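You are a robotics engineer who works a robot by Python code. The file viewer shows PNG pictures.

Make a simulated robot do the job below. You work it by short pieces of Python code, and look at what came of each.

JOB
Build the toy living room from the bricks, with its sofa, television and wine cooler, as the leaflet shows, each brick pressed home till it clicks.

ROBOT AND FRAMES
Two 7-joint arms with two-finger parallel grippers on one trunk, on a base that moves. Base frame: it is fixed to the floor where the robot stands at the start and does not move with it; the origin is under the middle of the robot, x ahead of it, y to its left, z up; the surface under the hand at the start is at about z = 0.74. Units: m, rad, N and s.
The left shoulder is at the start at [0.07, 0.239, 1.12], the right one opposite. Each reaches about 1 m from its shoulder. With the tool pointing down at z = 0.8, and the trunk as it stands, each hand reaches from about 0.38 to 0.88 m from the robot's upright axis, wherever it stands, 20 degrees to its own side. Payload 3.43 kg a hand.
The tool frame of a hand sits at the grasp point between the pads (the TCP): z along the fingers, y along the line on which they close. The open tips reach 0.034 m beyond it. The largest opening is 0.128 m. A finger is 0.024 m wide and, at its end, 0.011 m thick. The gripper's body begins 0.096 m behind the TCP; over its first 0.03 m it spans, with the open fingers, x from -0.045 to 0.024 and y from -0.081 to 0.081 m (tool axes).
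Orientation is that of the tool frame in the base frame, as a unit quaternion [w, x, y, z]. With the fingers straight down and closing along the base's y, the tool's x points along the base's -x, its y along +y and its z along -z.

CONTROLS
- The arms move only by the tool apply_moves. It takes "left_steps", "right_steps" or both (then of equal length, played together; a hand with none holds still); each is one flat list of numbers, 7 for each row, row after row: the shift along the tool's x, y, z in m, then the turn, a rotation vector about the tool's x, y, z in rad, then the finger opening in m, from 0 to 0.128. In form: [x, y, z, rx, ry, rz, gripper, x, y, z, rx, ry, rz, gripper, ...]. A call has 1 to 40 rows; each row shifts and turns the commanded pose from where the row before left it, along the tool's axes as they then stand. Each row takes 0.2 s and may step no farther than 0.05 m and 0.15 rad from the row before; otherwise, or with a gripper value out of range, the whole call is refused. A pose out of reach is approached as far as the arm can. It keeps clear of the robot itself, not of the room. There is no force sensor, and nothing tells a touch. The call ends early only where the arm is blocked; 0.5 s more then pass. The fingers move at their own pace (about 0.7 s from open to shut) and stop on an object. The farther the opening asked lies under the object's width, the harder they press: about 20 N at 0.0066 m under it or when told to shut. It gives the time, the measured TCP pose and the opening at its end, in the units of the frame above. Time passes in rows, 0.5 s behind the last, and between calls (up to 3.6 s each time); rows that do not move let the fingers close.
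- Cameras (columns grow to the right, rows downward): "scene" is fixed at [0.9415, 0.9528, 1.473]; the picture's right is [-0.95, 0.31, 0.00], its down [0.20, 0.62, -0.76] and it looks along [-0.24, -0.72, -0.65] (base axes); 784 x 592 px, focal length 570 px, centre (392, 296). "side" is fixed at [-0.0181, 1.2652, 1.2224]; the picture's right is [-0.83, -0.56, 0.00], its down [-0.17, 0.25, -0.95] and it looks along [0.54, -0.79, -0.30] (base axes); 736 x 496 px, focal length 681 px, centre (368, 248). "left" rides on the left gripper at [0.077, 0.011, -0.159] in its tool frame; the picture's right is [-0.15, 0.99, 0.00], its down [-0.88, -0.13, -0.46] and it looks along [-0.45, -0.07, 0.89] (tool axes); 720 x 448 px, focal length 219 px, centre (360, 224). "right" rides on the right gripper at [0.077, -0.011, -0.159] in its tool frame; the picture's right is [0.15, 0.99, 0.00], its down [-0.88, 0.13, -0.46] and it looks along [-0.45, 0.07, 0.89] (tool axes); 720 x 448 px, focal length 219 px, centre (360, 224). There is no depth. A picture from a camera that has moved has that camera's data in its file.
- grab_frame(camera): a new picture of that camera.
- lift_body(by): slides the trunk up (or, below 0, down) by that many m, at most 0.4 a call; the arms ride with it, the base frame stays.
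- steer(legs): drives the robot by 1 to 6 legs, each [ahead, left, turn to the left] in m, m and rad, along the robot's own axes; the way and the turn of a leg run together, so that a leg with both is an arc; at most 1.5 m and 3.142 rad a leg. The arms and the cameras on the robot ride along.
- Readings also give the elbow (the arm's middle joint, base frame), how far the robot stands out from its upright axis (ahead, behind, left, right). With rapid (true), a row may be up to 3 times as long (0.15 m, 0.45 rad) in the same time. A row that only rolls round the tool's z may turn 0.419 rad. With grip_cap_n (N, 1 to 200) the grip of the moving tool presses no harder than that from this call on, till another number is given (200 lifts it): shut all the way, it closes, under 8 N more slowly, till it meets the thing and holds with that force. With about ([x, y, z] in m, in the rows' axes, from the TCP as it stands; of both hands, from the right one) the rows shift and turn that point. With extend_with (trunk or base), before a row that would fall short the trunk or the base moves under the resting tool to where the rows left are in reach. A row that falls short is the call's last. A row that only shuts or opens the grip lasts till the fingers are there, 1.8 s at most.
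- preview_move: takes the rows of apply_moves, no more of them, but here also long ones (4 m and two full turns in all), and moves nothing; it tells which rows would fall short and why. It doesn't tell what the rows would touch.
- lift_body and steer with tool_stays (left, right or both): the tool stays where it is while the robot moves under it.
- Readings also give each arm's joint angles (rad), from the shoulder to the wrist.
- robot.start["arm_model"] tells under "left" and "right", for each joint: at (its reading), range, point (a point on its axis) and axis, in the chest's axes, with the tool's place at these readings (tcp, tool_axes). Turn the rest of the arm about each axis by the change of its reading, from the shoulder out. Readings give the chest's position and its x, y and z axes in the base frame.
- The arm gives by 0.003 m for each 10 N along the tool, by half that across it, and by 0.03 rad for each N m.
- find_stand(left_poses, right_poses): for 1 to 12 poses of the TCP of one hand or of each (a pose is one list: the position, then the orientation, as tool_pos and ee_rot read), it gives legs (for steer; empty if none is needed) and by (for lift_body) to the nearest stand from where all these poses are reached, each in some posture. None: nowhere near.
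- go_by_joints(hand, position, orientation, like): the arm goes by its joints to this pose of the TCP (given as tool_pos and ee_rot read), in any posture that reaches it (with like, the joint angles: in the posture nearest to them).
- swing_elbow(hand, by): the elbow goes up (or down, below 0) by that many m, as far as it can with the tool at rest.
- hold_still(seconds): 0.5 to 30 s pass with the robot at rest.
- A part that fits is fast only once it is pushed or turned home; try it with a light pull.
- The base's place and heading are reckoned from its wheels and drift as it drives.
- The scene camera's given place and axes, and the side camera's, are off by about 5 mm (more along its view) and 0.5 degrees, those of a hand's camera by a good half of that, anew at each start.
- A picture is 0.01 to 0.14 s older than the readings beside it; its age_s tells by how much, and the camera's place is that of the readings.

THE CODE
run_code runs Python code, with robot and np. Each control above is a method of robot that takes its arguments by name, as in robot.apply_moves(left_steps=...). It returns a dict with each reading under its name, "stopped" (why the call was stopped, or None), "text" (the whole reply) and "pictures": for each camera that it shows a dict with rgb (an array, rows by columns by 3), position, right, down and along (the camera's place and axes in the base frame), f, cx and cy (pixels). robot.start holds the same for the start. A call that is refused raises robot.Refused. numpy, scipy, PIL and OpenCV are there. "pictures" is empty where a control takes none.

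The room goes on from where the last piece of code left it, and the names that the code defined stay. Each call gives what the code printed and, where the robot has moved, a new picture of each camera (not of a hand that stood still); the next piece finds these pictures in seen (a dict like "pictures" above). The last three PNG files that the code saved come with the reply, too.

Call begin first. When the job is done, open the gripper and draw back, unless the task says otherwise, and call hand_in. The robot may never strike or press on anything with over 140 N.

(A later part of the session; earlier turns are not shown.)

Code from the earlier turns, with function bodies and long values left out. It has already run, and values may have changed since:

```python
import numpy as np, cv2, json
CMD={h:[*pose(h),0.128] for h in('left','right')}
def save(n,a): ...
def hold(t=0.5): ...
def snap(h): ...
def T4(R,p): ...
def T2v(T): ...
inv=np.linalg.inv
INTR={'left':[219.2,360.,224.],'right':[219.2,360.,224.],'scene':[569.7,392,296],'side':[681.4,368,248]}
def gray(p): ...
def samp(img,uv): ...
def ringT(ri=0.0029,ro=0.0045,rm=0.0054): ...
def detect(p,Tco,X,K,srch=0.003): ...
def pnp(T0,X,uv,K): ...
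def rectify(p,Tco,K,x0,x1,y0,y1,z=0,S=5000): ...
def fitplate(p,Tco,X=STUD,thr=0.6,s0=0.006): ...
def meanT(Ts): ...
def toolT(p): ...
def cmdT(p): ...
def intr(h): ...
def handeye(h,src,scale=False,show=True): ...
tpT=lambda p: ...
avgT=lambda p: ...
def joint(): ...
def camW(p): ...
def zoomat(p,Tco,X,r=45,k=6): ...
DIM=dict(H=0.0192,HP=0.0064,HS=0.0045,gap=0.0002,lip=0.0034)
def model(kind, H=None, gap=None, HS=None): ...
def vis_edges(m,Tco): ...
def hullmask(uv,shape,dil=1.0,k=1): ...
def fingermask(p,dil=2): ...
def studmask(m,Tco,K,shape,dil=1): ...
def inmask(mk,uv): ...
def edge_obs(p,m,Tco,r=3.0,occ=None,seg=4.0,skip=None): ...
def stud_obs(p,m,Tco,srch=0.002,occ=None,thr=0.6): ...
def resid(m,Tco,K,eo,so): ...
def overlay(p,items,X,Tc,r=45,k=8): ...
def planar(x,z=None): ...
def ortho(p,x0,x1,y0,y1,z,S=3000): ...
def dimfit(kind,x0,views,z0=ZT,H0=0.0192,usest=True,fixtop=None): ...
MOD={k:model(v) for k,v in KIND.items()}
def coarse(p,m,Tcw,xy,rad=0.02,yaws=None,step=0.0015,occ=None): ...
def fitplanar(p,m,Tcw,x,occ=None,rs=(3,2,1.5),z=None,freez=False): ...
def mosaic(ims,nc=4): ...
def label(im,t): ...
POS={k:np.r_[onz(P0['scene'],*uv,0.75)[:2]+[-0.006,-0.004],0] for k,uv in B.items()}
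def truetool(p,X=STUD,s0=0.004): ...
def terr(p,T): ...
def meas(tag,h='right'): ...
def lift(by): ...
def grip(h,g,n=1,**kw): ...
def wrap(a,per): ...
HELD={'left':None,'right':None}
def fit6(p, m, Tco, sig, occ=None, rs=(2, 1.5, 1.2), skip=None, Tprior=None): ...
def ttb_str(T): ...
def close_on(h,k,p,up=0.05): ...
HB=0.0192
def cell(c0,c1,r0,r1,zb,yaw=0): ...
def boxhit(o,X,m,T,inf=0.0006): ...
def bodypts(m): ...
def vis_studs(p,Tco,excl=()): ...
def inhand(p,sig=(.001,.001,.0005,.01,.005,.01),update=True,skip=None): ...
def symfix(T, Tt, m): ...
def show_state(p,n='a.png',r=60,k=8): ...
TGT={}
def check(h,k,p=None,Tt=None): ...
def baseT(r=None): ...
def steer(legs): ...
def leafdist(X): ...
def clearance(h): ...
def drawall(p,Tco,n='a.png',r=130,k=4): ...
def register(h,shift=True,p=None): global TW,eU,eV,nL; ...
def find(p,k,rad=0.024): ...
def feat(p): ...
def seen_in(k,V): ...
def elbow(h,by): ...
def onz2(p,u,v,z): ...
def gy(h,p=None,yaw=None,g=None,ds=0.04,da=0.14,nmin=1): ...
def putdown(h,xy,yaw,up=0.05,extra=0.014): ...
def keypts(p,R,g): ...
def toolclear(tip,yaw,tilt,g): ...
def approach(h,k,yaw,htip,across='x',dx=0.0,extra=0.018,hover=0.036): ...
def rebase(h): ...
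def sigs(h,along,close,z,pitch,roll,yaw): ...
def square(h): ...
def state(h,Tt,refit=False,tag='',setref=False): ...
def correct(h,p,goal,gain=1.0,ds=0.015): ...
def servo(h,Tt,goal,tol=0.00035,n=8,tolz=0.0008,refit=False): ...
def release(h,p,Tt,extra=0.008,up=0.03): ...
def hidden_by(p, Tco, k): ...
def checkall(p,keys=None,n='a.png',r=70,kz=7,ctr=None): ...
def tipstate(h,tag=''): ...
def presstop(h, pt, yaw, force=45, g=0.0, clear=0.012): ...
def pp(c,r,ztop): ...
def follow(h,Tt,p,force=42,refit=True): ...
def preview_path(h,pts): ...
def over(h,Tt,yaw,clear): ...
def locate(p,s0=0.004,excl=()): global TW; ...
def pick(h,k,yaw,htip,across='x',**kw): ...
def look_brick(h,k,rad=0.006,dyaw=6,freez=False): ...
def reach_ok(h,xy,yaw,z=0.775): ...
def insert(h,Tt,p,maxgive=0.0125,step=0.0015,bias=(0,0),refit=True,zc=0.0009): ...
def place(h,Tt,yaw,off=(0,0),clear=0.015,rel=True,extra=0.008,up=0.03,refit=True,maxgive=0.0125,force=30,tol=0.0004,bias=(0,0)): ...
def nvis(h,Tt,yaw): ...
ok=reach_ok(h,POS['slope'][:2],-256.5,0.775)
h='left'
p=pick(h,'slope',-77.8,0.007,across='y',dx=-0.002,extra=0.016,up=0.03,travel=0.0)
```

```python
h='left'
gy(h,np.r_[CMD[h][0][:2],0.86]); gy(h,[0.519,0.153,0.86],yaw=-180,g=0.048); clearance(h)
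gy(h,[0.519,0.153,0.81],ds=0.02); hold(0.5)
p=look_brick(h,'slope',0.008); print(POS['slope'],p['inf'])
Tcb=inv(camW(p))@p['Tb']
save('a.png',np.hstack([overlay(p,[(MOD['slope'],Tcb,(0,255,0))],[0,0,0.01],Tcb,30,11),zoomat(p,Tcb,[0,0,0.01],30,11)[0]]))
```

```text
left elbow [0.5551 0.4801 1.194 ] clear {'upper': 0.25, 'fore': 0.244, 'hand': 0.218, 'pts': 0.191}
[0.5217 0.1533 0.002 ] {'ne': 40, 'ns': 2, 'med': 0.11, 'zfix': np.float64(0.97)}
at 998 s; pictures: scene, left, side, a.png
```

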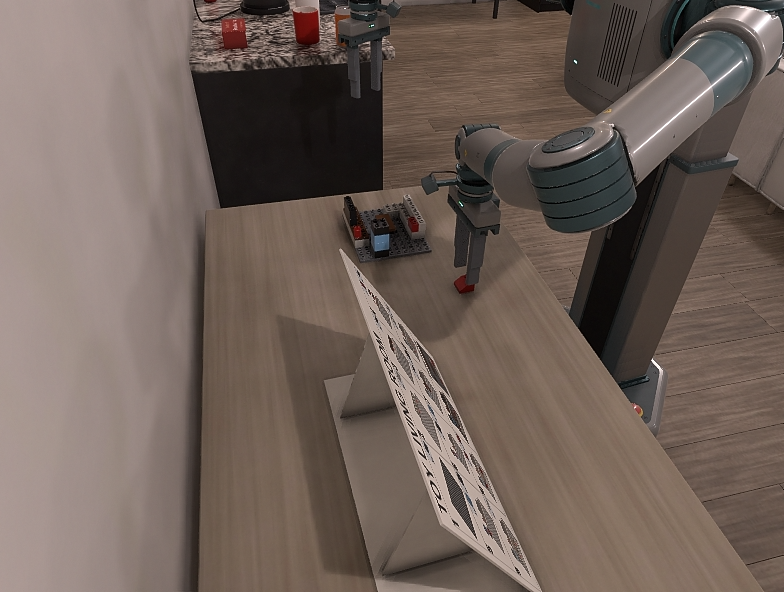

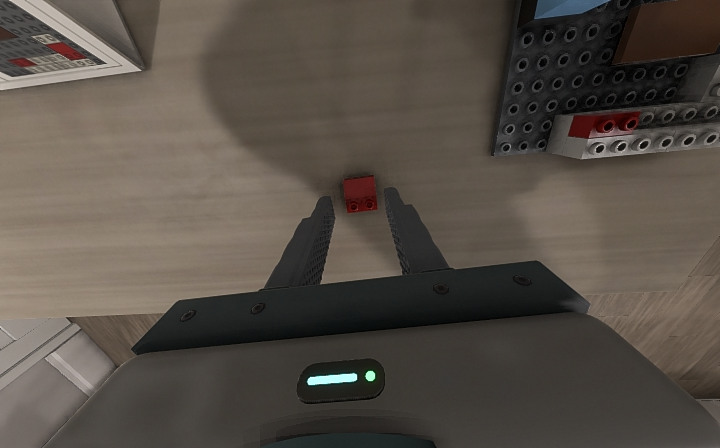

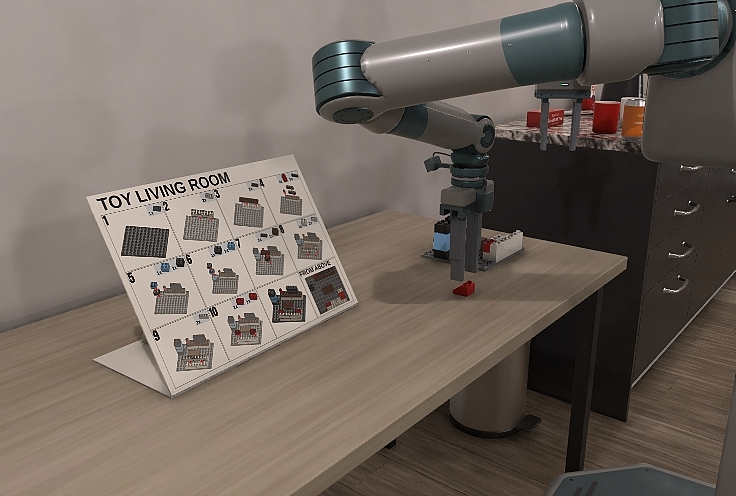

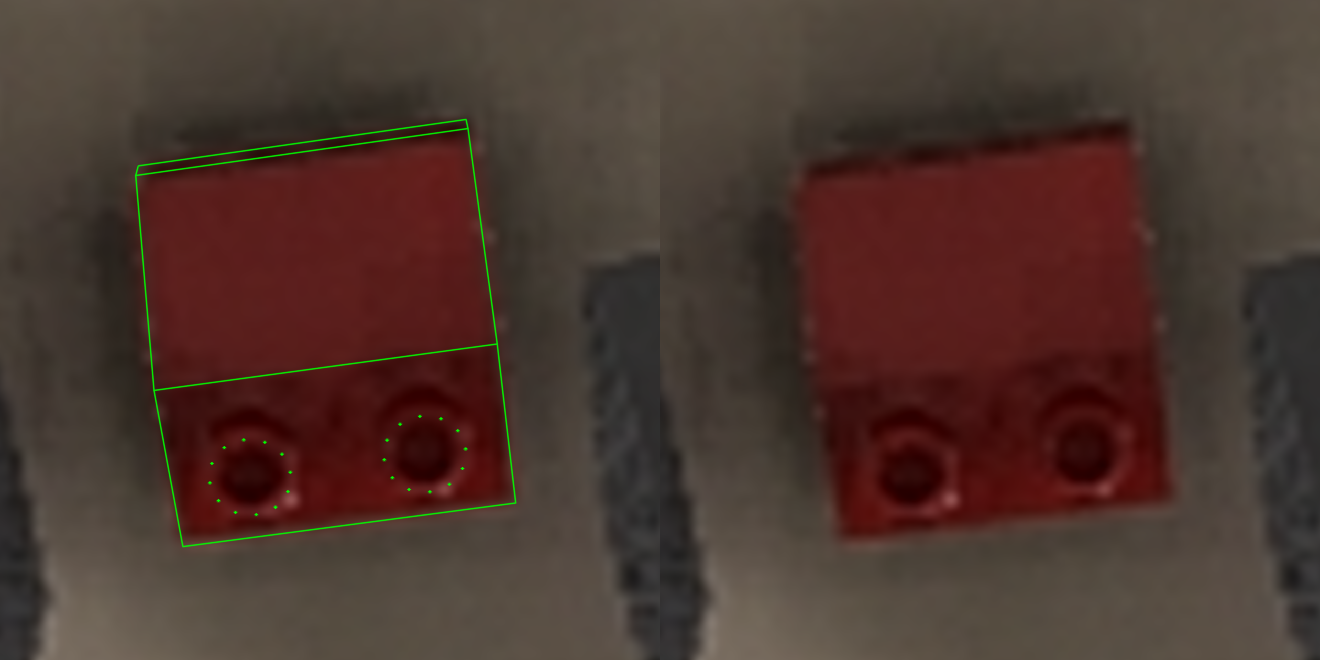

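```python
for lip in [0.0034,0.0044,0.0052,0.006,0.0068]:
    DIM['lip']=lip; m=model(('slope',2,2)); x,inf=fitplanar(p,m,inv(camW(p)),POS['slope'],fingermask(p)); print(lip,np.round(x[:2]*1000,2),inf)
DIM['lip']=0.0052; MOD['slope']=model(('slope',2,2)); print(MOD['slope']['a'],MOD['slope']['H'])
p=pick('left','slope',-180,0.007,across='y',dx=0.0012,extra=0.016,up=0.04,travel=0.0)
```

```text
0.0034 [521.68 153.29] {'ne': 40, 'ns': 2, 'med': 0.12}
0.0044 [521.67 153.28] {'ne': 40, 'ns': 2, 'med': 0.13}
0.0052 [521.68 153.27] {'ne': 40, 'ns': 2, 'med': 0.13}
0.006 [521.69 153.27] {'ne': 40, 'ns': 2, 'med': 0.09}
0.0068 [521.73 153.26] {'ne': 39, 'ns': 2, 'med': 0.07}
0.01585 0.0192
slope it 0 d [-2.4 -1.5 -0. ] dyaw 0.37 {'ne': 40, 'ns': 2, 'med': 0.12, 'zfix': np.float64(-0.18)}
slope it 1 d [  0.2   0.4 -26.6] dyaw -0.31 {'ne': 40, 'ns': 2, 'med': 0.13, 'zfix': np.float64(-0.08)}
slope it 2 d [-0.7 -0.1 -1.8] dyaw -0.34 {'ne': 45, 'ns': 2, 'med': 0.14, 'zfix': np.float64(-0.5)}
slope it 3 d [ 0.3 -0.1 -1. ] dyaw -0.22 {'ne': 44, 'ns': 2, 'med': 0.11, 'zfix': np.float64(0.08)}
slope it 4 d [ 0.1 -0.3 -0.5] dyaw -0.06 {'ne': 45, 'ns': 2, 'med': 0.11, 'zfix': np.float64(0.62)}
before pos [ 1.35  0.37 41.49] yaw 0.06 tilt(x,y) [-0.14 -0.53]
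grip 0.0307
{'ne': 25, 'ns': 2, 'med': 0.2, 'dx': array([-0.54,  0.01,  0.  ,  0.01, -0.01,  0.01]), 'sd': array([0.17, 0.12, 0.29, 0.11, 0.22, 0.11])} pos [ 0.8  -0.26 41.49] yaw -0.01 tilt(x,y) [-0.15  0.01]
at 1004 s; pictures: scene, left, side, a.png
```

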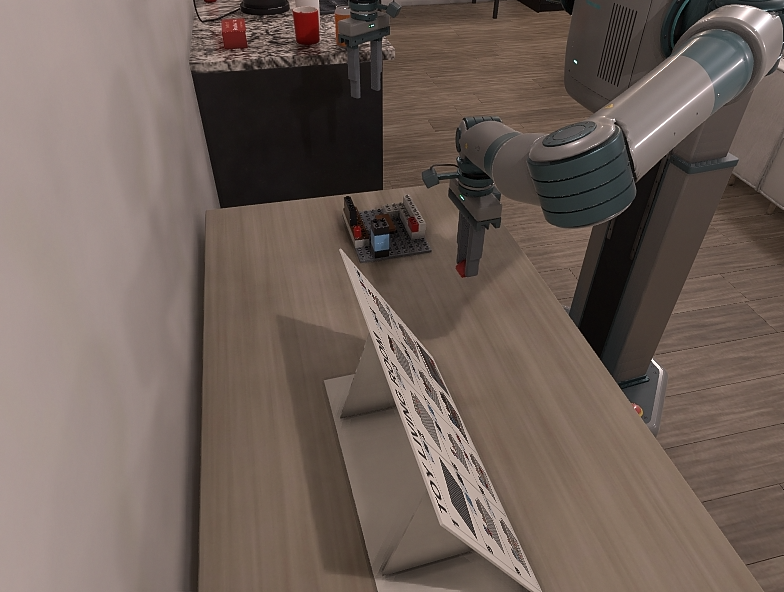

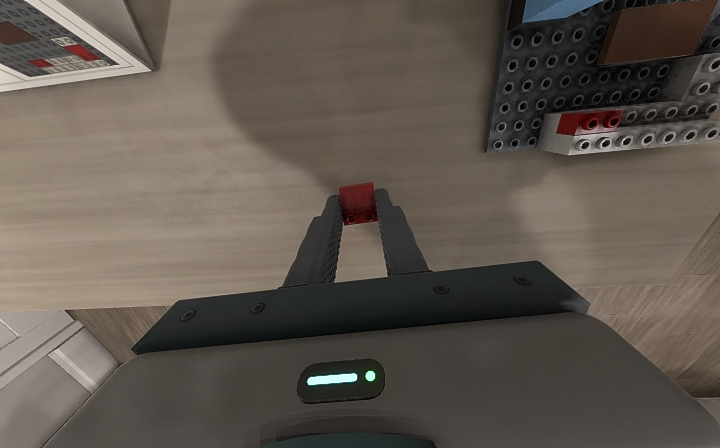

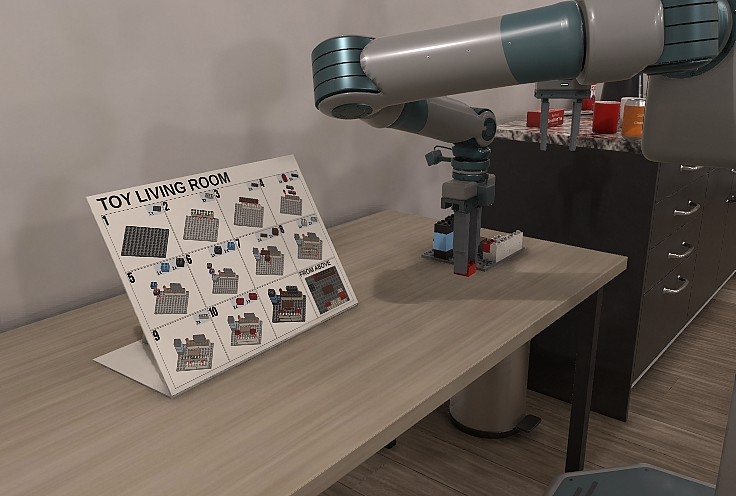

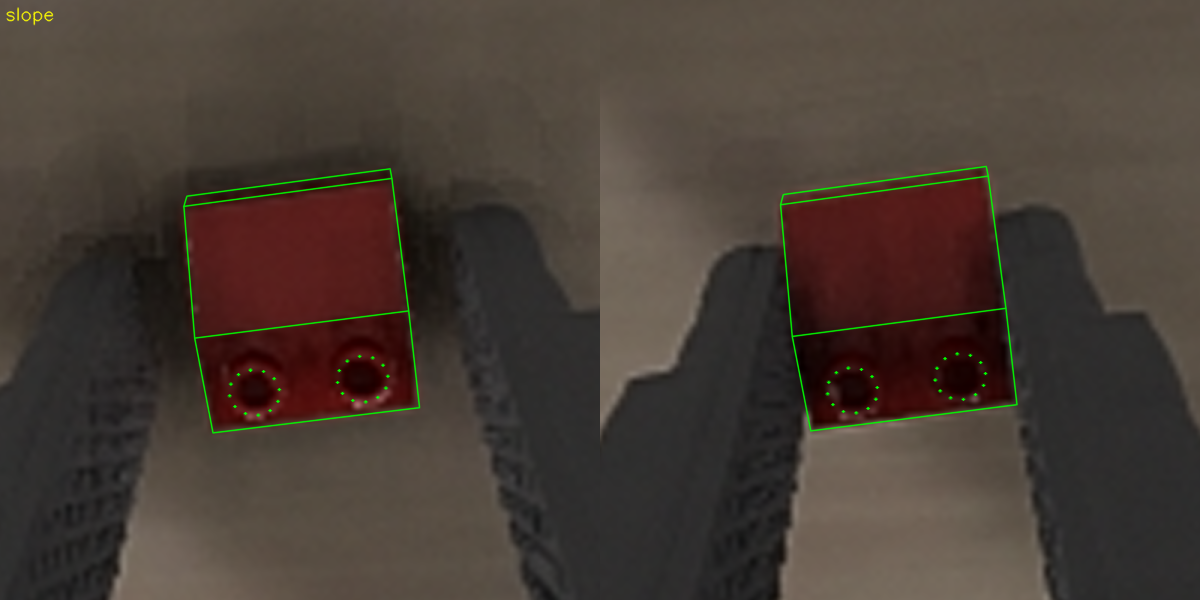

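```python
h='left'; T_keep=HELD[h]['T'].copy(); p=snap(h); ims=[]
for lip in [0.0044,0.0052,0.0064]:
    DIM['lip']=lip; MOD['slope']=m=model(('slope',2,2),gap=0.00055)
    HELD[h]['T']=T_keep.copy(); Tcb,inf=inhand(p,sigs(h,.001,.00015,.0003,.004,.002,.002)); print(lip,inf['med'],ttb_str(HELD[h]['T']))
    eo=edge_obs(p,m,Tcb,1.5,fingermask(p)); so=stud_obs(p,m,Tcb,0.002,fingermask(p)); r_=resid(m,Tcb,INTR[h],eo,so)
    for e in sorted(set(map(tuple,eo[:,:2].astype(int)))):
        s_=(eo[:,0]==e[0])&(eo[:,1]==e[1]); print('   ',e,np.round((m['V'][e[0]]+m['V'][e[1]])*500,1),s_.sum(),np.round(np.median(r_[:len(eo)][s_]),2))
    print('    studs',np.round(r_[len(eo):],2))
    if lip==0.0052: ims=[overlay(p,[(m,Tcb,(0,255,0))],[0,0,0.01],Tcb,28,12),zoomat(p,Tcb,[0,0,0.01],28,12)[0]]
save('a.png',np.hstack([ims[0],np.clip(ims[1].astype(float)*1.8,0,255).astype(np.uint8)]))
HELD[h]['T']=T_keep
```

```text
0.0044 0.14 pos [ 0.82 -0.26 41.5 ] yaw -0.02 tilt(x,y) [-0.17  0.01]
    (np.int64(1), np.int64(6)) [15.7  0.   0. ] 8 0.08
    (np.int64(2), np.int64(7)) [15.7  0.   4.4] 8 -0.72
    (np.int64(3), np.int64(8)) [ 0.   0.  19.2] 4 0.0
    (np.int64(4), np.int64(9)) [-15.7   0.   19.2] 5 -0.16
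    studs [-0.08 -0.14]
0.0052 0.08 pos [ 0.78 -0.26 41.52] yaw -0.02 tilt(x,y) [-0.16  0.01]
    (np.int64(1), np.int64(6)) [15.7  0.   0. ] 8 0.05
    (np.int64(2), np.int64(7)) [15.7  0.   5.2] 8 -0.91
    (np.int64(3), np.int64(8)) [ 0.   0.  19.2] 4 -0.01
    (np.int64(4), np.int64(9)) [-15.7   0.   19.2] 5 -0.19
    studs [-0.07 -0.09]
0.0064 0.05 pos [ 0.77 -0.27 41.52] yaw -0.02 tilt(x,y) [-0.16  0.01]
    (np.int64(1), np.int64(6)) [15.7  0.   0. ] 8 0.04
    (np.int64(2), np.int64(7)) [15.7  0.   6.4] 4 -0.48
    (np.int64(3), np.int64(8)) [ 0.   0.  19.2] 4 -0.01
    (np.int64(4), np.int64(9)) [-15.7   0.   19.2] 5 -0.2
    studs [-0.07 -0.08]
at 1004 s; pictures: a.png
```

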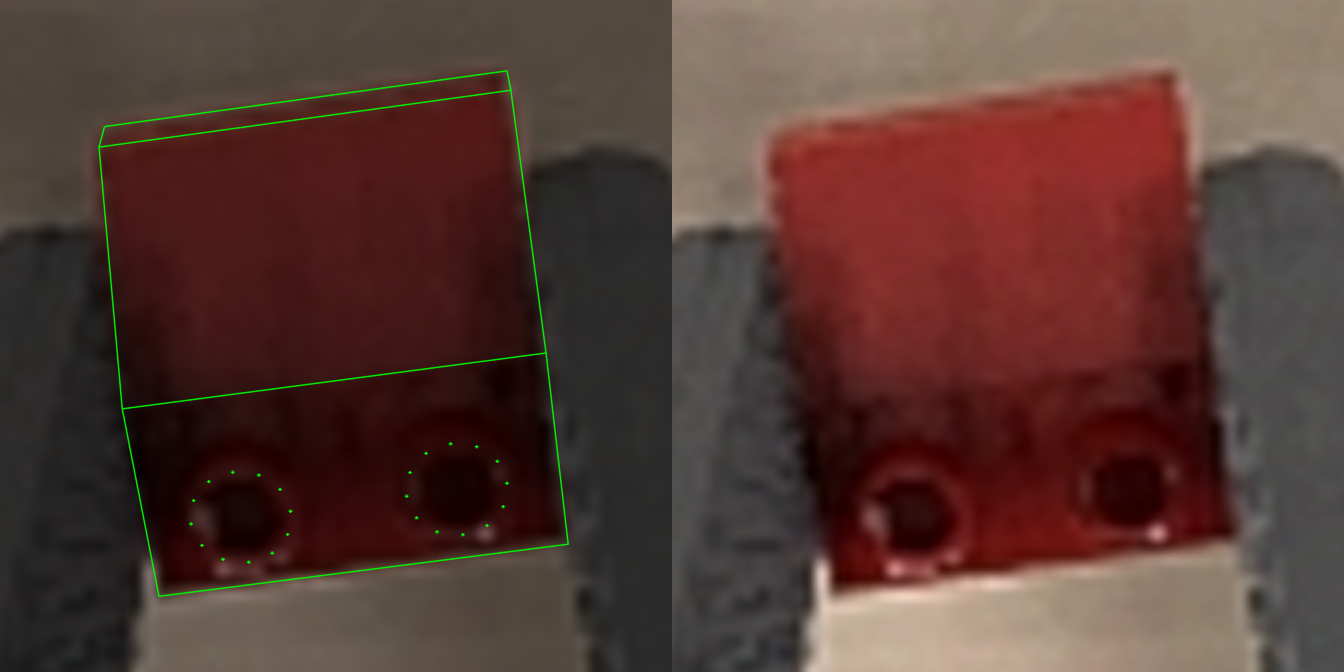

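```python
DIM['lip']=0.0052; MOD['slope']=model(('slope',2,2),gap=0.00055)
h='left'; Tt=TGT['slope']
over(h,T4(np.eye(3),[0.002,0,0])@Tt,-180,0.03); clearance(h)
p=servo(h,Tt,np.r_[0.002,0,0.03],tol=0.0006,n=4,tolz=0.002); show_state(p,'a.png',60,6); print(np.round(p['Tpb'],3))
```

```text
high err [ 1.38  2.22 85.83] rot [-0.  -0.2  0.1] n 68 give -2.1 plate [ 0.1 -0.6]
left elbow [0.592  0.1881 1.1622] clear {'upper': 0.226, 'fore': 0.236, 'hand': 0.433, 'pts': 0.405}
servo err [ 2.91 -1.   33.58] rot [ 0.2 -0.1  0.1] n 62 give -2.5 plate [0.1 0.1]
servo err [ 2.67 -0.34 30.72] rot [ 0.1 -0.   0.1] n 65 give -1.8 plate [0.1 0.3]
servo err [ 2.66  0.03 29.5 ] rot [ 0.1 -0.1  0.1] n 66 give -2.3 plate [0.1 0.6]
servo err [ 2.98  0.35 30.3 ] rot [ 0.1 -0.   0.1] n 65 give -2.0 plate [-0.5  0.5]
servo end err [ 0.97 -0.26 30.42] rot [ 0.1 -0.1  0.1] n 67 give -1.5 plate [ 0.5 -0.6]
[[ 1.    -0.001 -0.001 -0.047]
 [ 0.001  1.    -0.001 -0.064]
 [ 0.001  0.001  1.     0.045]
 [ 0.     0.     0.     1.   ]]
at 1013 s; pictures: scene, left, side, a.png
```

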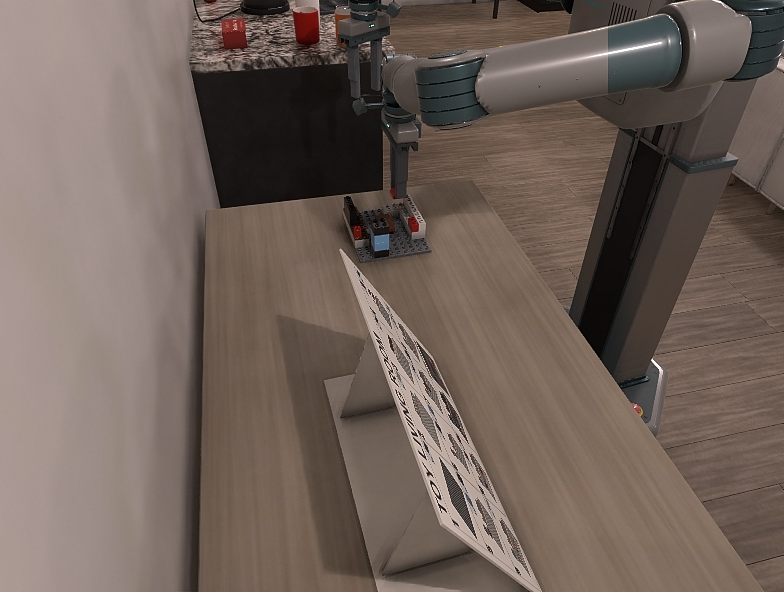

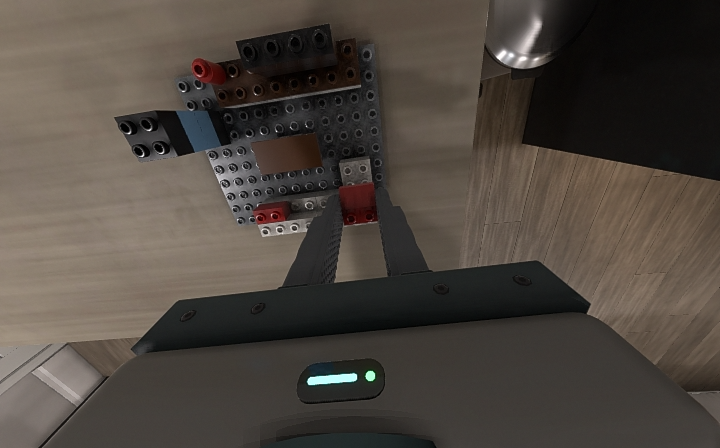

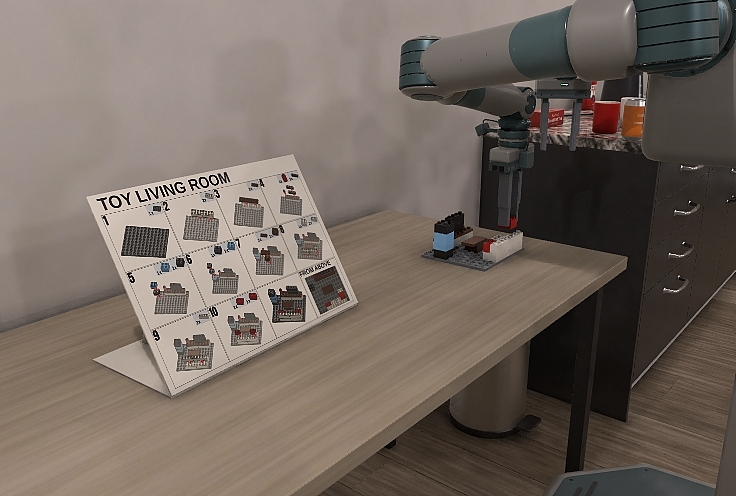

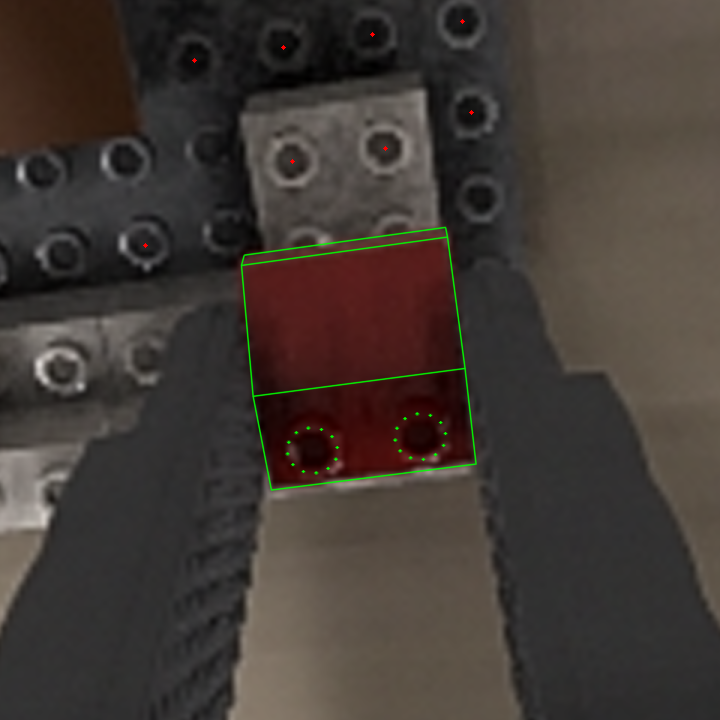

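```python
off=np.array([0.002,0])
correct(h,p,np.r_[off,0.010],0.7,ds=0.006)
p=servo(h,Tt,np.r_[off*0.08,0.0062],tol=0.0004)
p,ok=insert(h,Tt,p,bias=off*0.05,refit=True,maxgive=0.011)
print(ok)
if ok: p=follow(h,Tt,p,30,True)
show_state(p,'a.png',60,6)
```

```text
servo err [1.42 0.04 9.82] rot [ 0.1 -0.1  0.1] n 62 give -1.7 plate [-0.2  0.3]
servo err [ 0.76 -0.26  6.8 ] rot [ 0.2 -0.1  0.1] n 67 give -1.1 plate [ 0.2 -0.1]
servo err [1.27 0.47 5.41] rot [ 0.2 -0.1  0.1] n 66 give -1.9 plate [-0.2  0.3]
servo err [0.4  0.28 6.24] rot [ 0.1 -0.1  0.1] n 64 give -1.9 plate [ 0.1 -0.1]
ref err [0.4  0.28 6.24] rot [ 0.1 -0.1  0.1] n 64 give -1.9 plate [ 0.1 -0.1] slip [ 0.  0. -0.] [-0. -0. -0.]
down err [-0.18 -0.12  4.76] rot [ 0.1 -0.1  0.1] n 66 give -1.9 plate [-0.3  0.6] slip [-0.  -0.  -0.1] [-0.  0. -0.]
down err [0.03 0.29 3.62] rot [0.1 0.  0.1] n 66 give -1.5 plate [ 0.  -0.2] slip [-0. -0. -0.] [-0. -0. -0.]
down err [0.02 0.19 3.6 ] rot [-0.  -0.   0.1] n 69 give -0.0 plate [ 0.  -0.2] slip [-0.  0. -0.] [ 0. -0. -0.]
down err [0.02 0.18 3.  ] rot [ 0. -0.  0.] n 71 give 0.9 plate [-0.1  0. ] slip [-0. -0. -0.] [ 0. -0.  0.]
down err [-0.01  0.18  2.8 ] rot [ 0.  -0.1 -0. ] n 71 give 2.7 plate [-0.1  0.1] slip [-0. -0.  0.] [0. 0. 0.]
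down err [0.   0.13 0.27] rot [ 0.1 -0.  -0. ] n 67 give 2.2 plate [-0.2  0.8] slip [-0.  -0.   0.5] [0.  0.3 0. ]
CLICK
True
home err [ 0.02  0.11 -0.19] rot [ 0.1  0.  -0. ] n 67 give 3.7 plate [-0.2  0.7] slip [-0.  -0.   0.7] [0.  0.4 0. ]
home err [ 0.01  0.1  -0.19] rot [ 0.1  0.  -0. ] n 67 give 5.7 plate [-0.1  0.5] slip [-0.   0.   0.7] [0.  0.4 0. ]
home err [ 0.03  0.08 -0.27] rot [0.1 0.1 0. ] n 68 give 7.6 plate [-0.6 -0.5] slip [-0.   0.   1.2] [0.  0.4 0. ]
at 1020 s; pictures: scene, left, side, a.png
```

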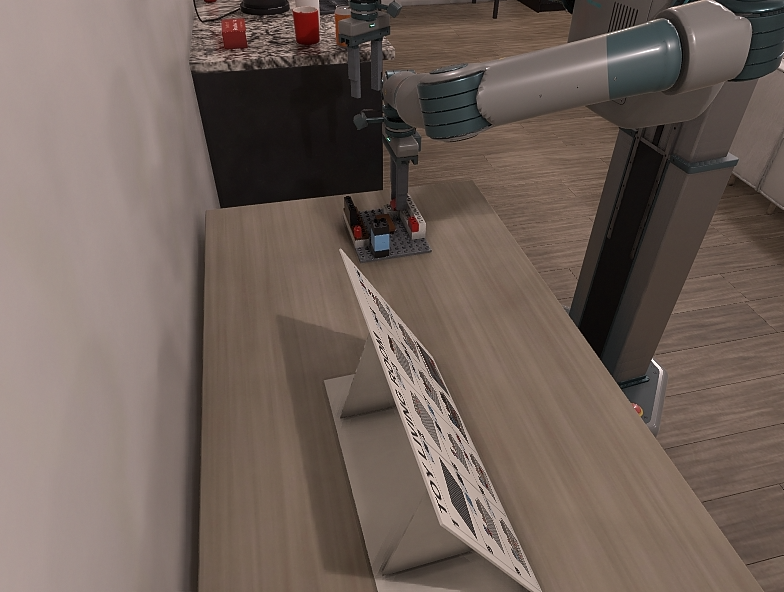

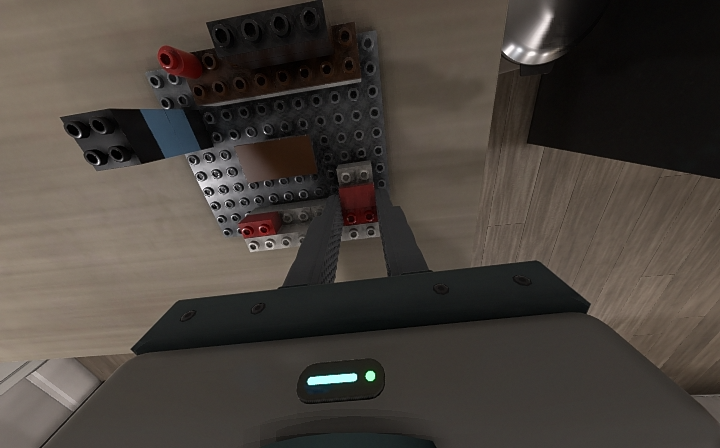

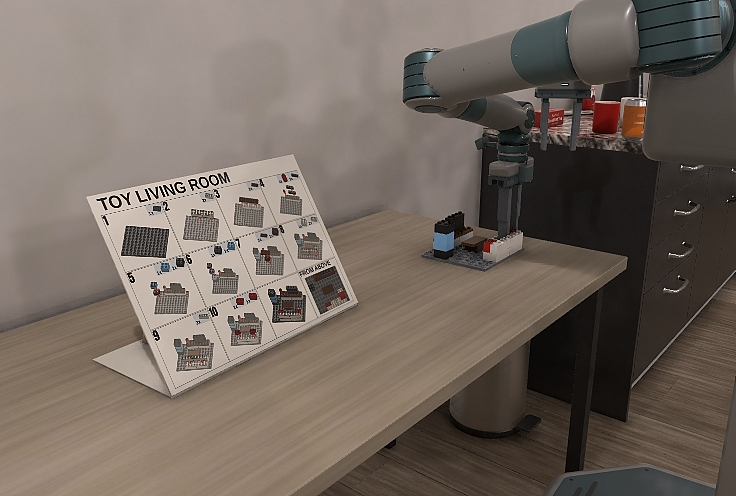

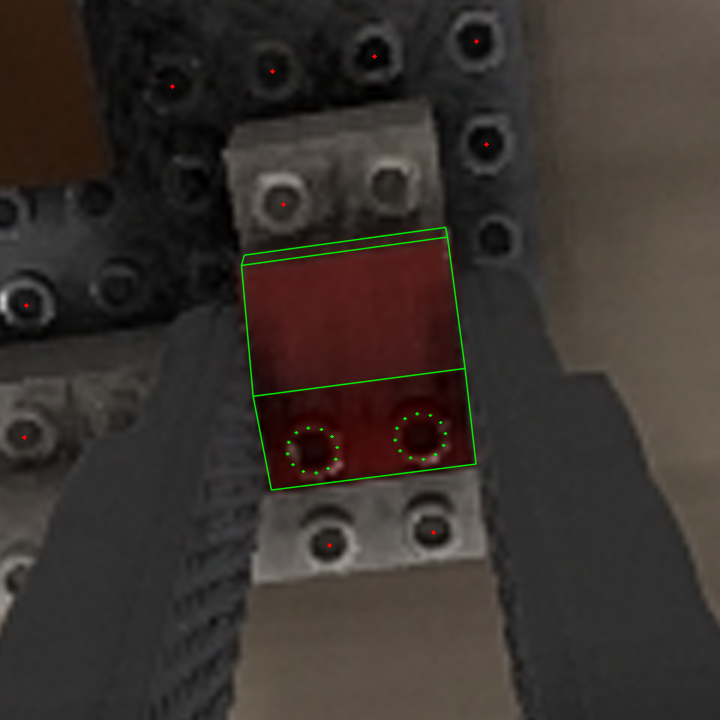

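```python
q=release(h,p,Tt,0.008,0.03); save('b.png',q['ov'])
grip(h,0.0); hold(0.5)
presstop(h,pp(9.5,7.7,2*HB),-180,force=48)
gy(h,CMD[h][0]+[0,0,0.03],g=0.09,ds=0.015); hold(0.5)
p=snap(h); checkall(p,None,r=140,kz=4)
```

```text
unloaded err [ 0.07  0.1  -0.26] rot [0.1 0.1 0.1] n 68 give -0.9 plate [-0.6 -0.5] slip [ 0.  -0.   1.2] [-0.   0.4 -0. ]
check slope {'ne': 38, 'ns': 2, 'med': 0.11, 'dx': array([ 0.04, -0.01,  0.39,  0.06,  0.11,  0.01]), 'sd': array([0.26, 0.17, 0.81, 0.46, 0.53, 0.17])}
xy [ 0.3 -0.3] 1N 1.16 | 4N 0.22 | 11N 0.15 | 17N 0.11 | 24N 0.11 | 31N 0.09 | 37N -0.00 | 44N -0.01 | 50N -0.08
eased 7N 0.14
w24a   dz 5.92 tilt [ 0.1 -0.2]  ne 16 ns 0
w24c   dz -16.03 tilt [ 0.1 -0.2]  ne 1 ns 0
brp1   dz 0.60 tilt [-0.  -1.6]  ne 26 ns 5
brp2   dz -0.09 tilt [-0.5 -0.4]  ne 22 ns 5
k14a   dz 0.00 tilt [0. 0.]  ne 2 ns 0
k14b   dz 0.61 tilt [-0.2  0.3]  ne 39 ns 4
cyl    dz 0.77 tilt [ 0.4 -0.5]  ne 22 ns 1
k22a   dz -0.38 tilt [-0.   0.1]  ne 11 ns 0
bl2    dz 1.13 tilt [0.1 0.6]  ne 5 ns 0
bl1    dz 0.58 tilt [-0.1 -0. ]  ne 14 ns 0
k22b   dz 0.30 tilt [-0.3  0.2]  ne 32 ns 4
br22   dz 0.00 tilt [0. 0.]  ne 1 ns 0
tile   dz -0.25 tilt [1.6 0.1]  ne 27 ns 0
w24b   dz -0.34 tilt [-0.9  0.2]  ne 9 ns 1
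w24d   dz 1.41 tilt [-0.   1.5]  ne 14 ns 1
w22    dz 0.05 tilt [-0.1  0.8]  ne 12 ns 2
w14a   dz 0.20 tilt [-0.3  0. ]  ne 18 ns 4
w14b   dz -0.49 tilt [0.2 0.3]  ne 5 ns 0
r12    dz 0.56 tilt [ 0.5 -0.1]  ne 13 ns 2
slope  dz 1.39 tilt [0.2 1.2]  ne 30 ns 2
at 1035 s; pictures: scene, left, side, b.png, a.png
```

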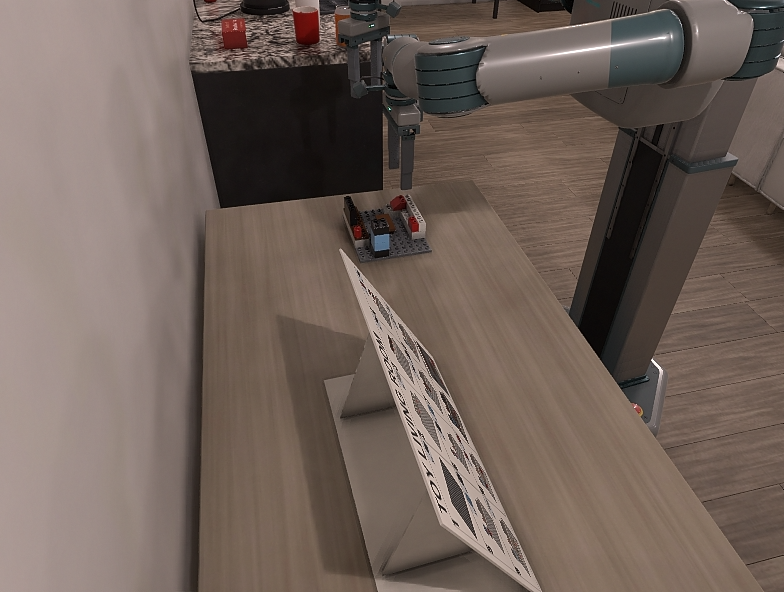

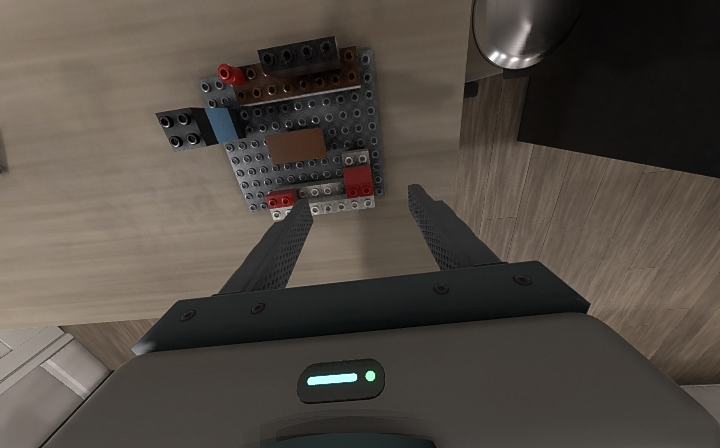

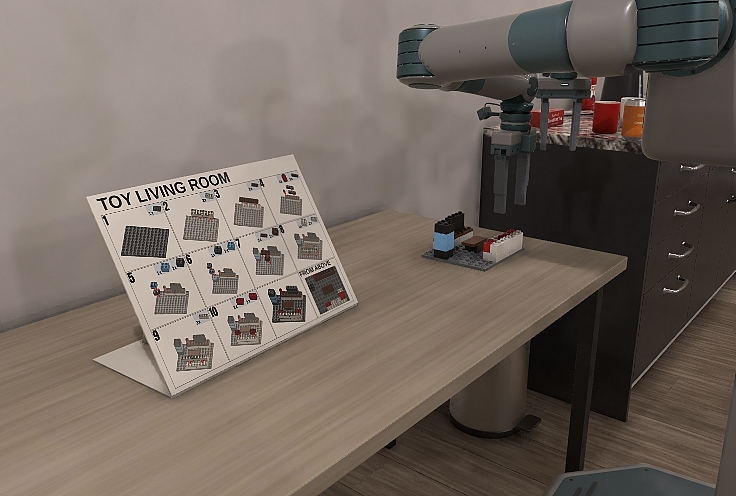

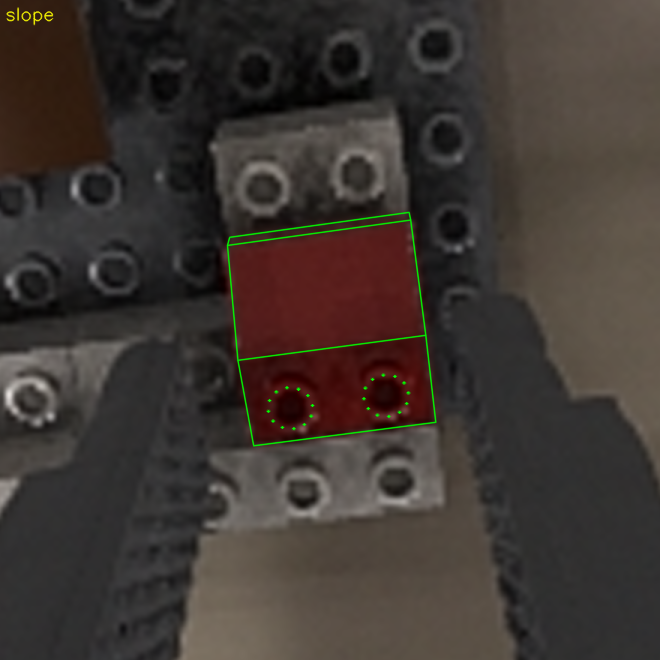

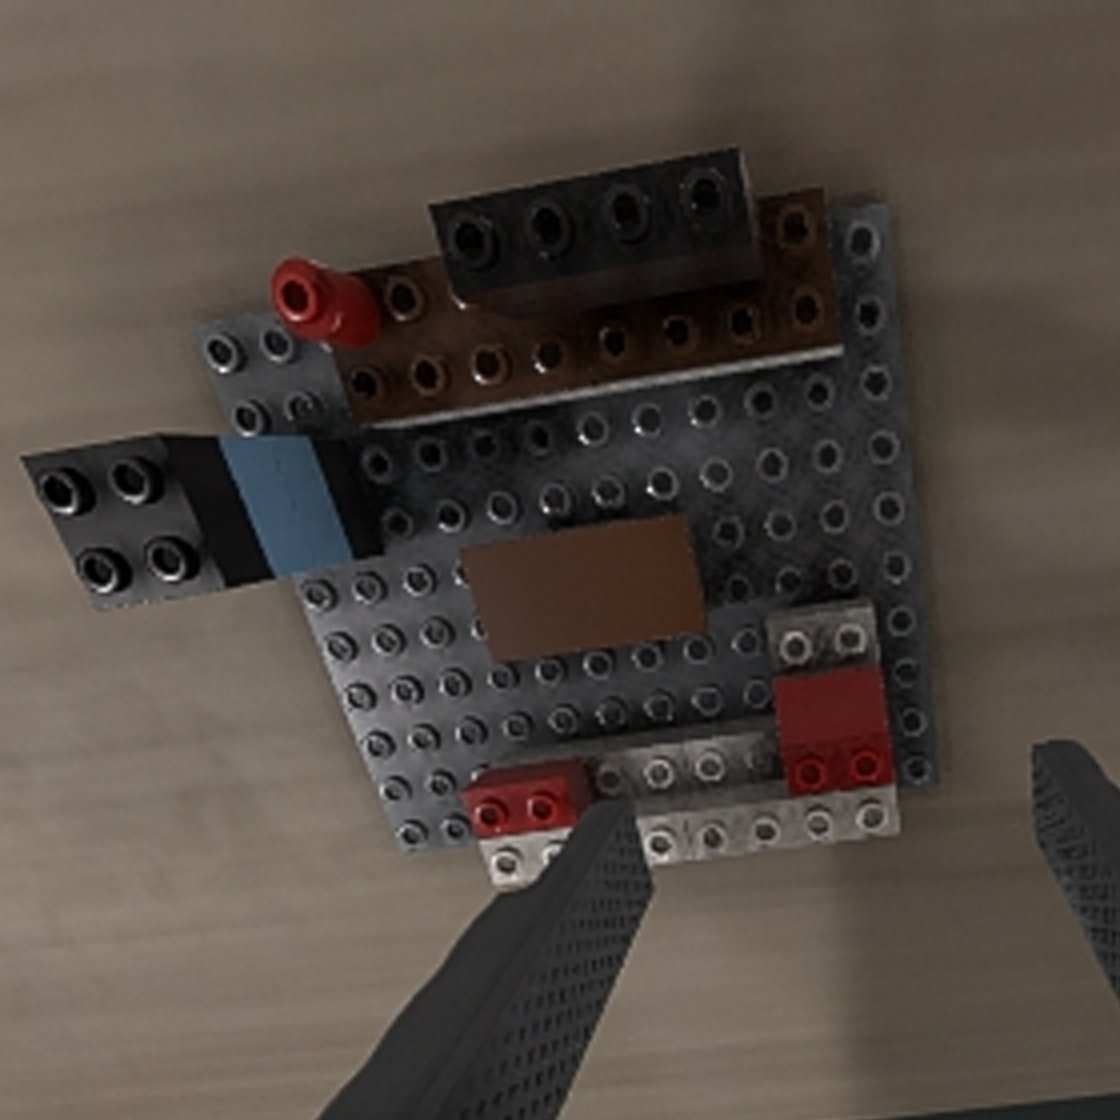

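```python
h='left'
gy(h,np.r_[CMD[h][0][:2],0.91],g=0.06); gy(h,[0.56,0.10,0.91],yaw=-183); gy(h,[0.555,0.11,0.81],ds=0.025); hold(0.5); clearance(h)
pA=snap(h); resA=checkall(pA,None,n='a.png',r=130,kz=4)
gy(h,[0.555,0.11,0.93],ds=0.03); gy(h,[0.50,0.25,0.98],yaw=-90); gy(h,[0.50,0.52,1.06],yaw=0,g=0.09); clearance(h)
h='right'
print(reach_ok(h,[0.47,-0.15],-93,0.81), reach_ok(h,[0.78,-0.15],-93,0.81))
```

```text
left elbow [0.5692 0.4327 1.1561] clear {'upper': 0.216, 'fore': 0.204, 'hand': 0.207, 'pts': 0.186}
w24a   dz 96.50 tilt [ 0.  -0.1]  ne 0 ns 0
w24c   dz 0.10 tilt [-0.1  0.6]  ne 15 ns 0
brp1   dz 0.00 tilt [0. 0.]  ne 0 ns 0
brp2   dz -5.37 tilt [-0.  0.]  ne 11 ns 0
k14a   dz 0.00 tilt [0. 0.]  ne 0 ns 0
k14b   dz 0.00 tilt [0. 0.]  ne 0 ns 0
cyl    dz 0.00 tilt [0. 0.]  ne 0 ns 0
k22a   dz -0.03 tilt [-0.   0.4]  ne 15 ns 0
bl2    dz 1.59 tilt [-0.4  0.3]  ne 12 ns 0
bl1    dz 1.74 tilt [-1.4 -0.1]  ne 27 ns 0
k22b   dz 0.15 tilt [0.3 0.2]  ne 27 ns 2
br22   dz 0.00 tilt [0. 0.]  ne 0 ns 0
tile   dz 0.50 tilt [0.2 0.8]  ne 70 ns 0
w24b   dz 0.10 tilt [0.  0.5]  ne 14 ns 1
w24d   dz 0.13 tilt [0.5 0.1]  ne 35 ns 1
w22    dz 0.12 tilt [0.1 0.6]  ne 23 ns 2
w14a   dz -0.02 tilt [-0.1 -0.2]  ne 30 ns 4
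w14b   dz -0.05 tilt [ 0.2 -0.1]  ne 37 ns 4
r12    dz 0.55 tilt [-0.9 -0.5]  ne 31 ns 2
slope  dz 0.73 tilt [-0.9 -1. ]  ne 51 ns 2
left elbow [0.2215 0.7065 1.2351] clear {'upper': 0.561, 'fore': 0.37, 'hand': 0.29, 'pts': 0.265}
right hand would fall short: row 5, 6 (row 5: joint 4 at its end (1 is at the shoulder); short by 0.061 m and 0.122 rad; another posture of the arm reaches the last pose; with extend_with the robot looks for a place from which the rows are in reach)
every row is in reach
False True
at 1049 s; pictures: scene, left, side, a.png
```

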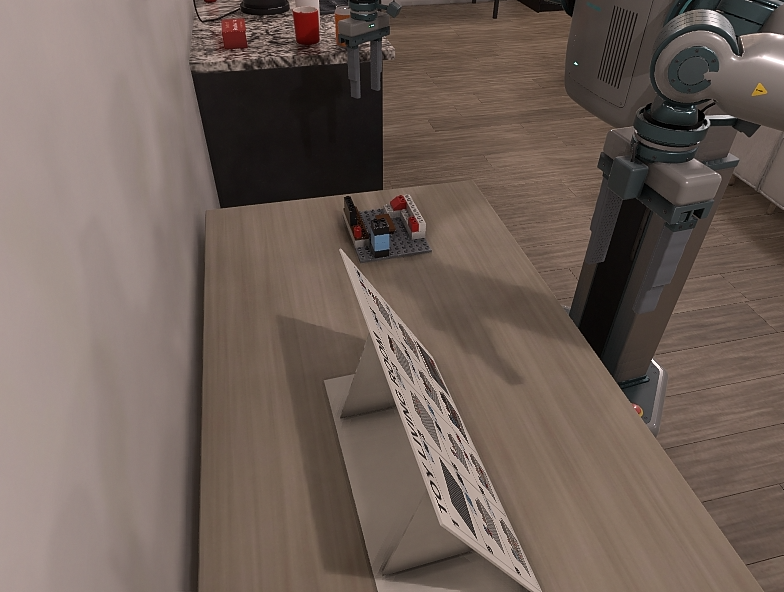

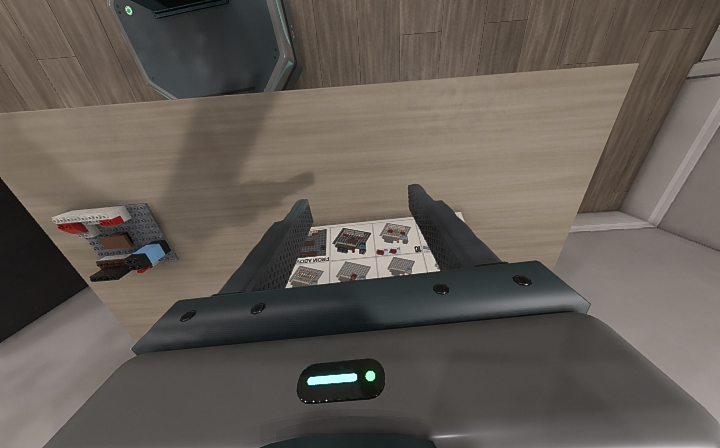

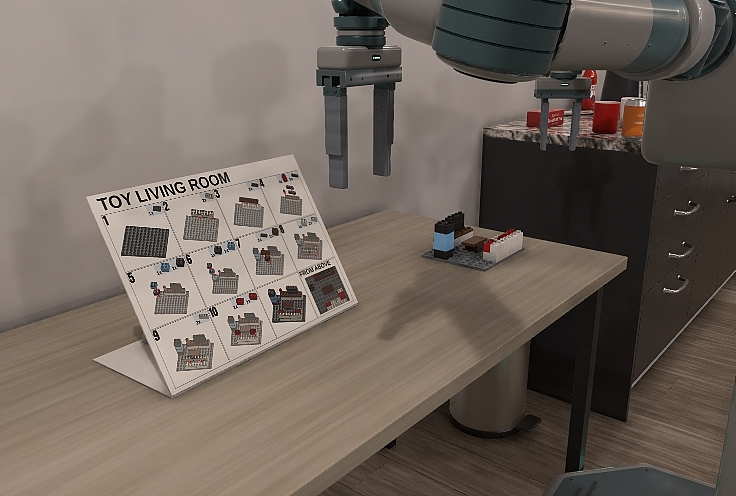

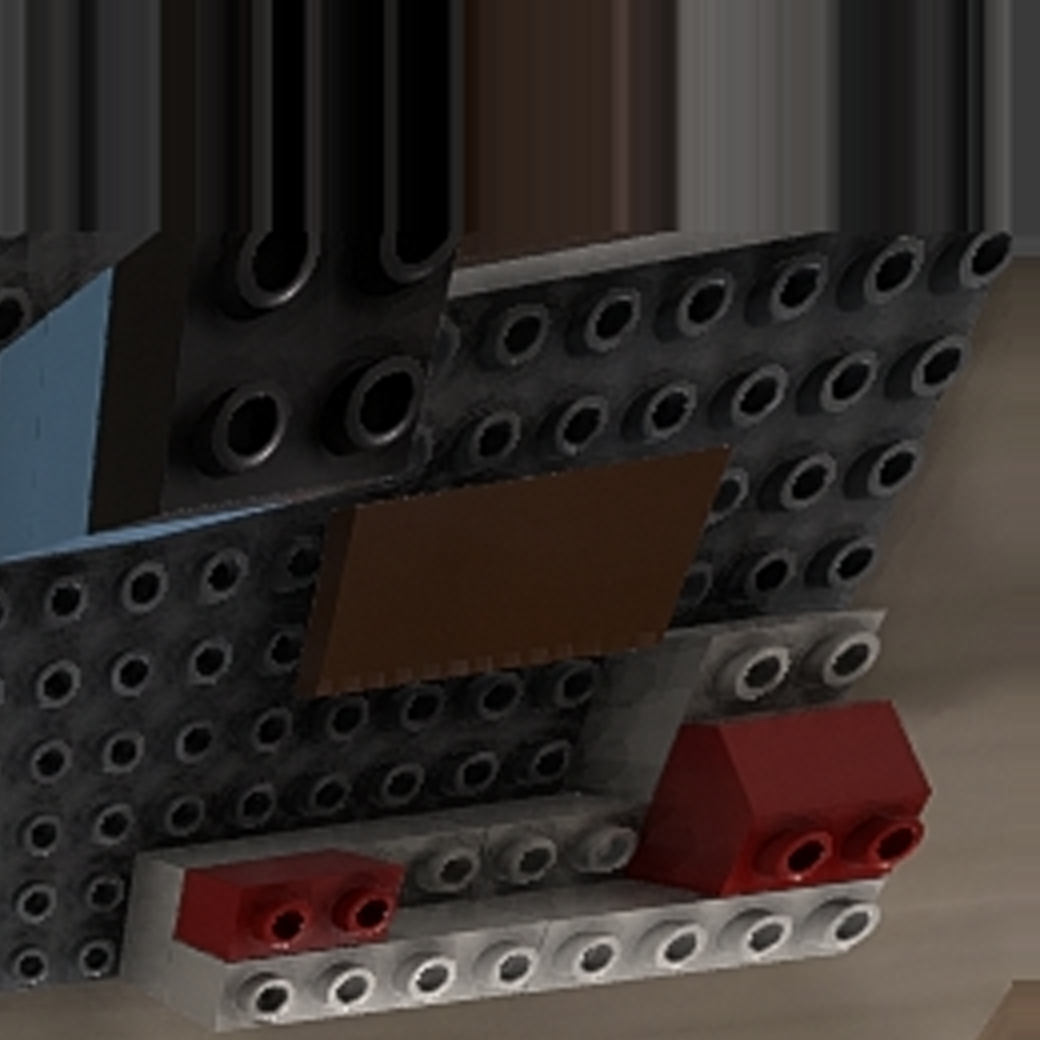

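```python
h='right'
print(reach_ok(h,[0.60,-0.25],-183,0.82))
gy(h,[0.60,-0.25,0.93],yaw=-183,g=0.0); gy(h,[0.60,-0.25,0.83],ds=0.025); hold(0.5)
pB=snap(h); resB=checkall(pB,None,n='a.png',r=130,kz=4)
gy(h,[0.60,-0.25,0.93],ds=0.03); gy(h,[0.78,-0.12,0.93],yaw=-93); clearance(h); gy(h,[0.78,-0.12,0.84],ds=0.025); hold(0.5)
pC=snap(h); resC=checkall(pC,None,n='b.png',r=130,kz=4)
```

```text
every row is in reach
True
w24a   dz 1.21 tilt [ 0.1 -0. ]  ne 12 ns 0
w24c   dz 0.00 tilt [0. 0.]  ne 0 ns 0
brp1   dz -0.22 tilt [-0.3 -0.1]  ne 36 ns 4
brp2   dz -0.05 tilt [-0.6  0.3]  ne 21 ns 4
k14a   dz -1.23 tilt [-0.2  1.8]  ne 7 ns 0
k14b   dz 0.12 tilt [-0.1  0.6]  ne 59 ns 4
cyl    dz 0.13 tilt [0.1 0.2]  ne 27 ns 1
k22a   dz -0.27 tilt [-0.2  0.7]  ne 19 ns 0
bl2    dz 0.52 tilt [-0.2  0.7]  ne 18 ns 0
bl1    dz 0.44 tilt [ 0.1 -0.1]  ne 23 ns 0
k22b   dz -1.95 tilt [-3.5 -0. ]  ne 27 ns 0
br22   dz 6.96 tilt [-0.1  0.3]  ne 14 ns 0
tile   dz 0.10 tilt [-0.4 -0.3]  ne 52 ns 0
w24b   dz -0.00 tilt [-0.7  0.2]  ne 15 ns 1
w24d   dz 0.82 tilt [0.7 1.1]  ne 18 ns 1
w22    dz 0.07 tilt [-0.3  0.5]  ne 20 ns 2
w14a   dz -0.11 tilt [-0.3  0. ]  ne 22 ns 4
w14b   dz -0.02 tilt [0.2 0.3]  ne 17 ns 4
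r12    dz -0.02 tilt [0.  0.1]  ne 23 ns 2
slope  dz 0.92 tilt [1.  1.7]  ne 30 ns 2
right elbow [ 0.5686 -0.3836  1.2155] clear {'upper': 0.695, 'fore': 0.409, 'hand': 0.381, 'pts': 0.339}
w24a   dz 0.14 tilt [-0.5  0. ]  ne 15 ns 0
w24c   dz 0.40 tilt [-0.2 -0.1]  ne 19 ns 0
brp1   dz -6.52 tilt [-0.5 -0. ]  ne 13 ns 0
brp2   dz 0.26 tilt [0.1 0. ]  ne 23 ns 4
k14a   dz 0.19 tilt [0.1 0.1]  ne 5 ns 0
k14b   dz -0.40 tilt [0.4 0.2]  ne 33 ns 4
cyl    dz 1.27 tilt [0.1 1.4]  ne 21 ns 1
k22a   dz -0.85 tilt [-0.1 -0.3]  ne 17 ns 0
bl2    dz 0.32 tilt [ 0.7 -0.2]  ne 16 ns 0
bl1    dz -0.45 tilt [ 0.6 -0.2]  ne 19 ns 0
k22b   dz -0.34 tilt [-0.1 -0.1]  ne 30 ns 2
br22   dz -1.01 tilt [ 0. -0.]  ne 5 ns 0
tile   dz 0.51 tilt [-0.   0.4]  ne 45 ns 0
w24b   dz -0.21 tilt [-0.1 -0.4]  ne 9 ns 2
w24d   dz -0.90 tilt [ 0.3 -1.5]  ne 28 ns 2
w22    dz -0.15 tilt [0.2 0. ]  ne 23 ns 2
w14a   dz 0.00 tilt [-0.  -0.3]  ne 17 ns 4
w14b   dz -0.03 tilt [ 0.1 -0.1]  ne 29 ns 4
r12    dz 0.76 tilt [0.3 1.5]  ne 32 ns 2
slope  dz 0.45 tilt [-0.3  0.4]  ne 40 ns 2
at 1062 s; pictures: scene, right, side, a.png, b.png
```

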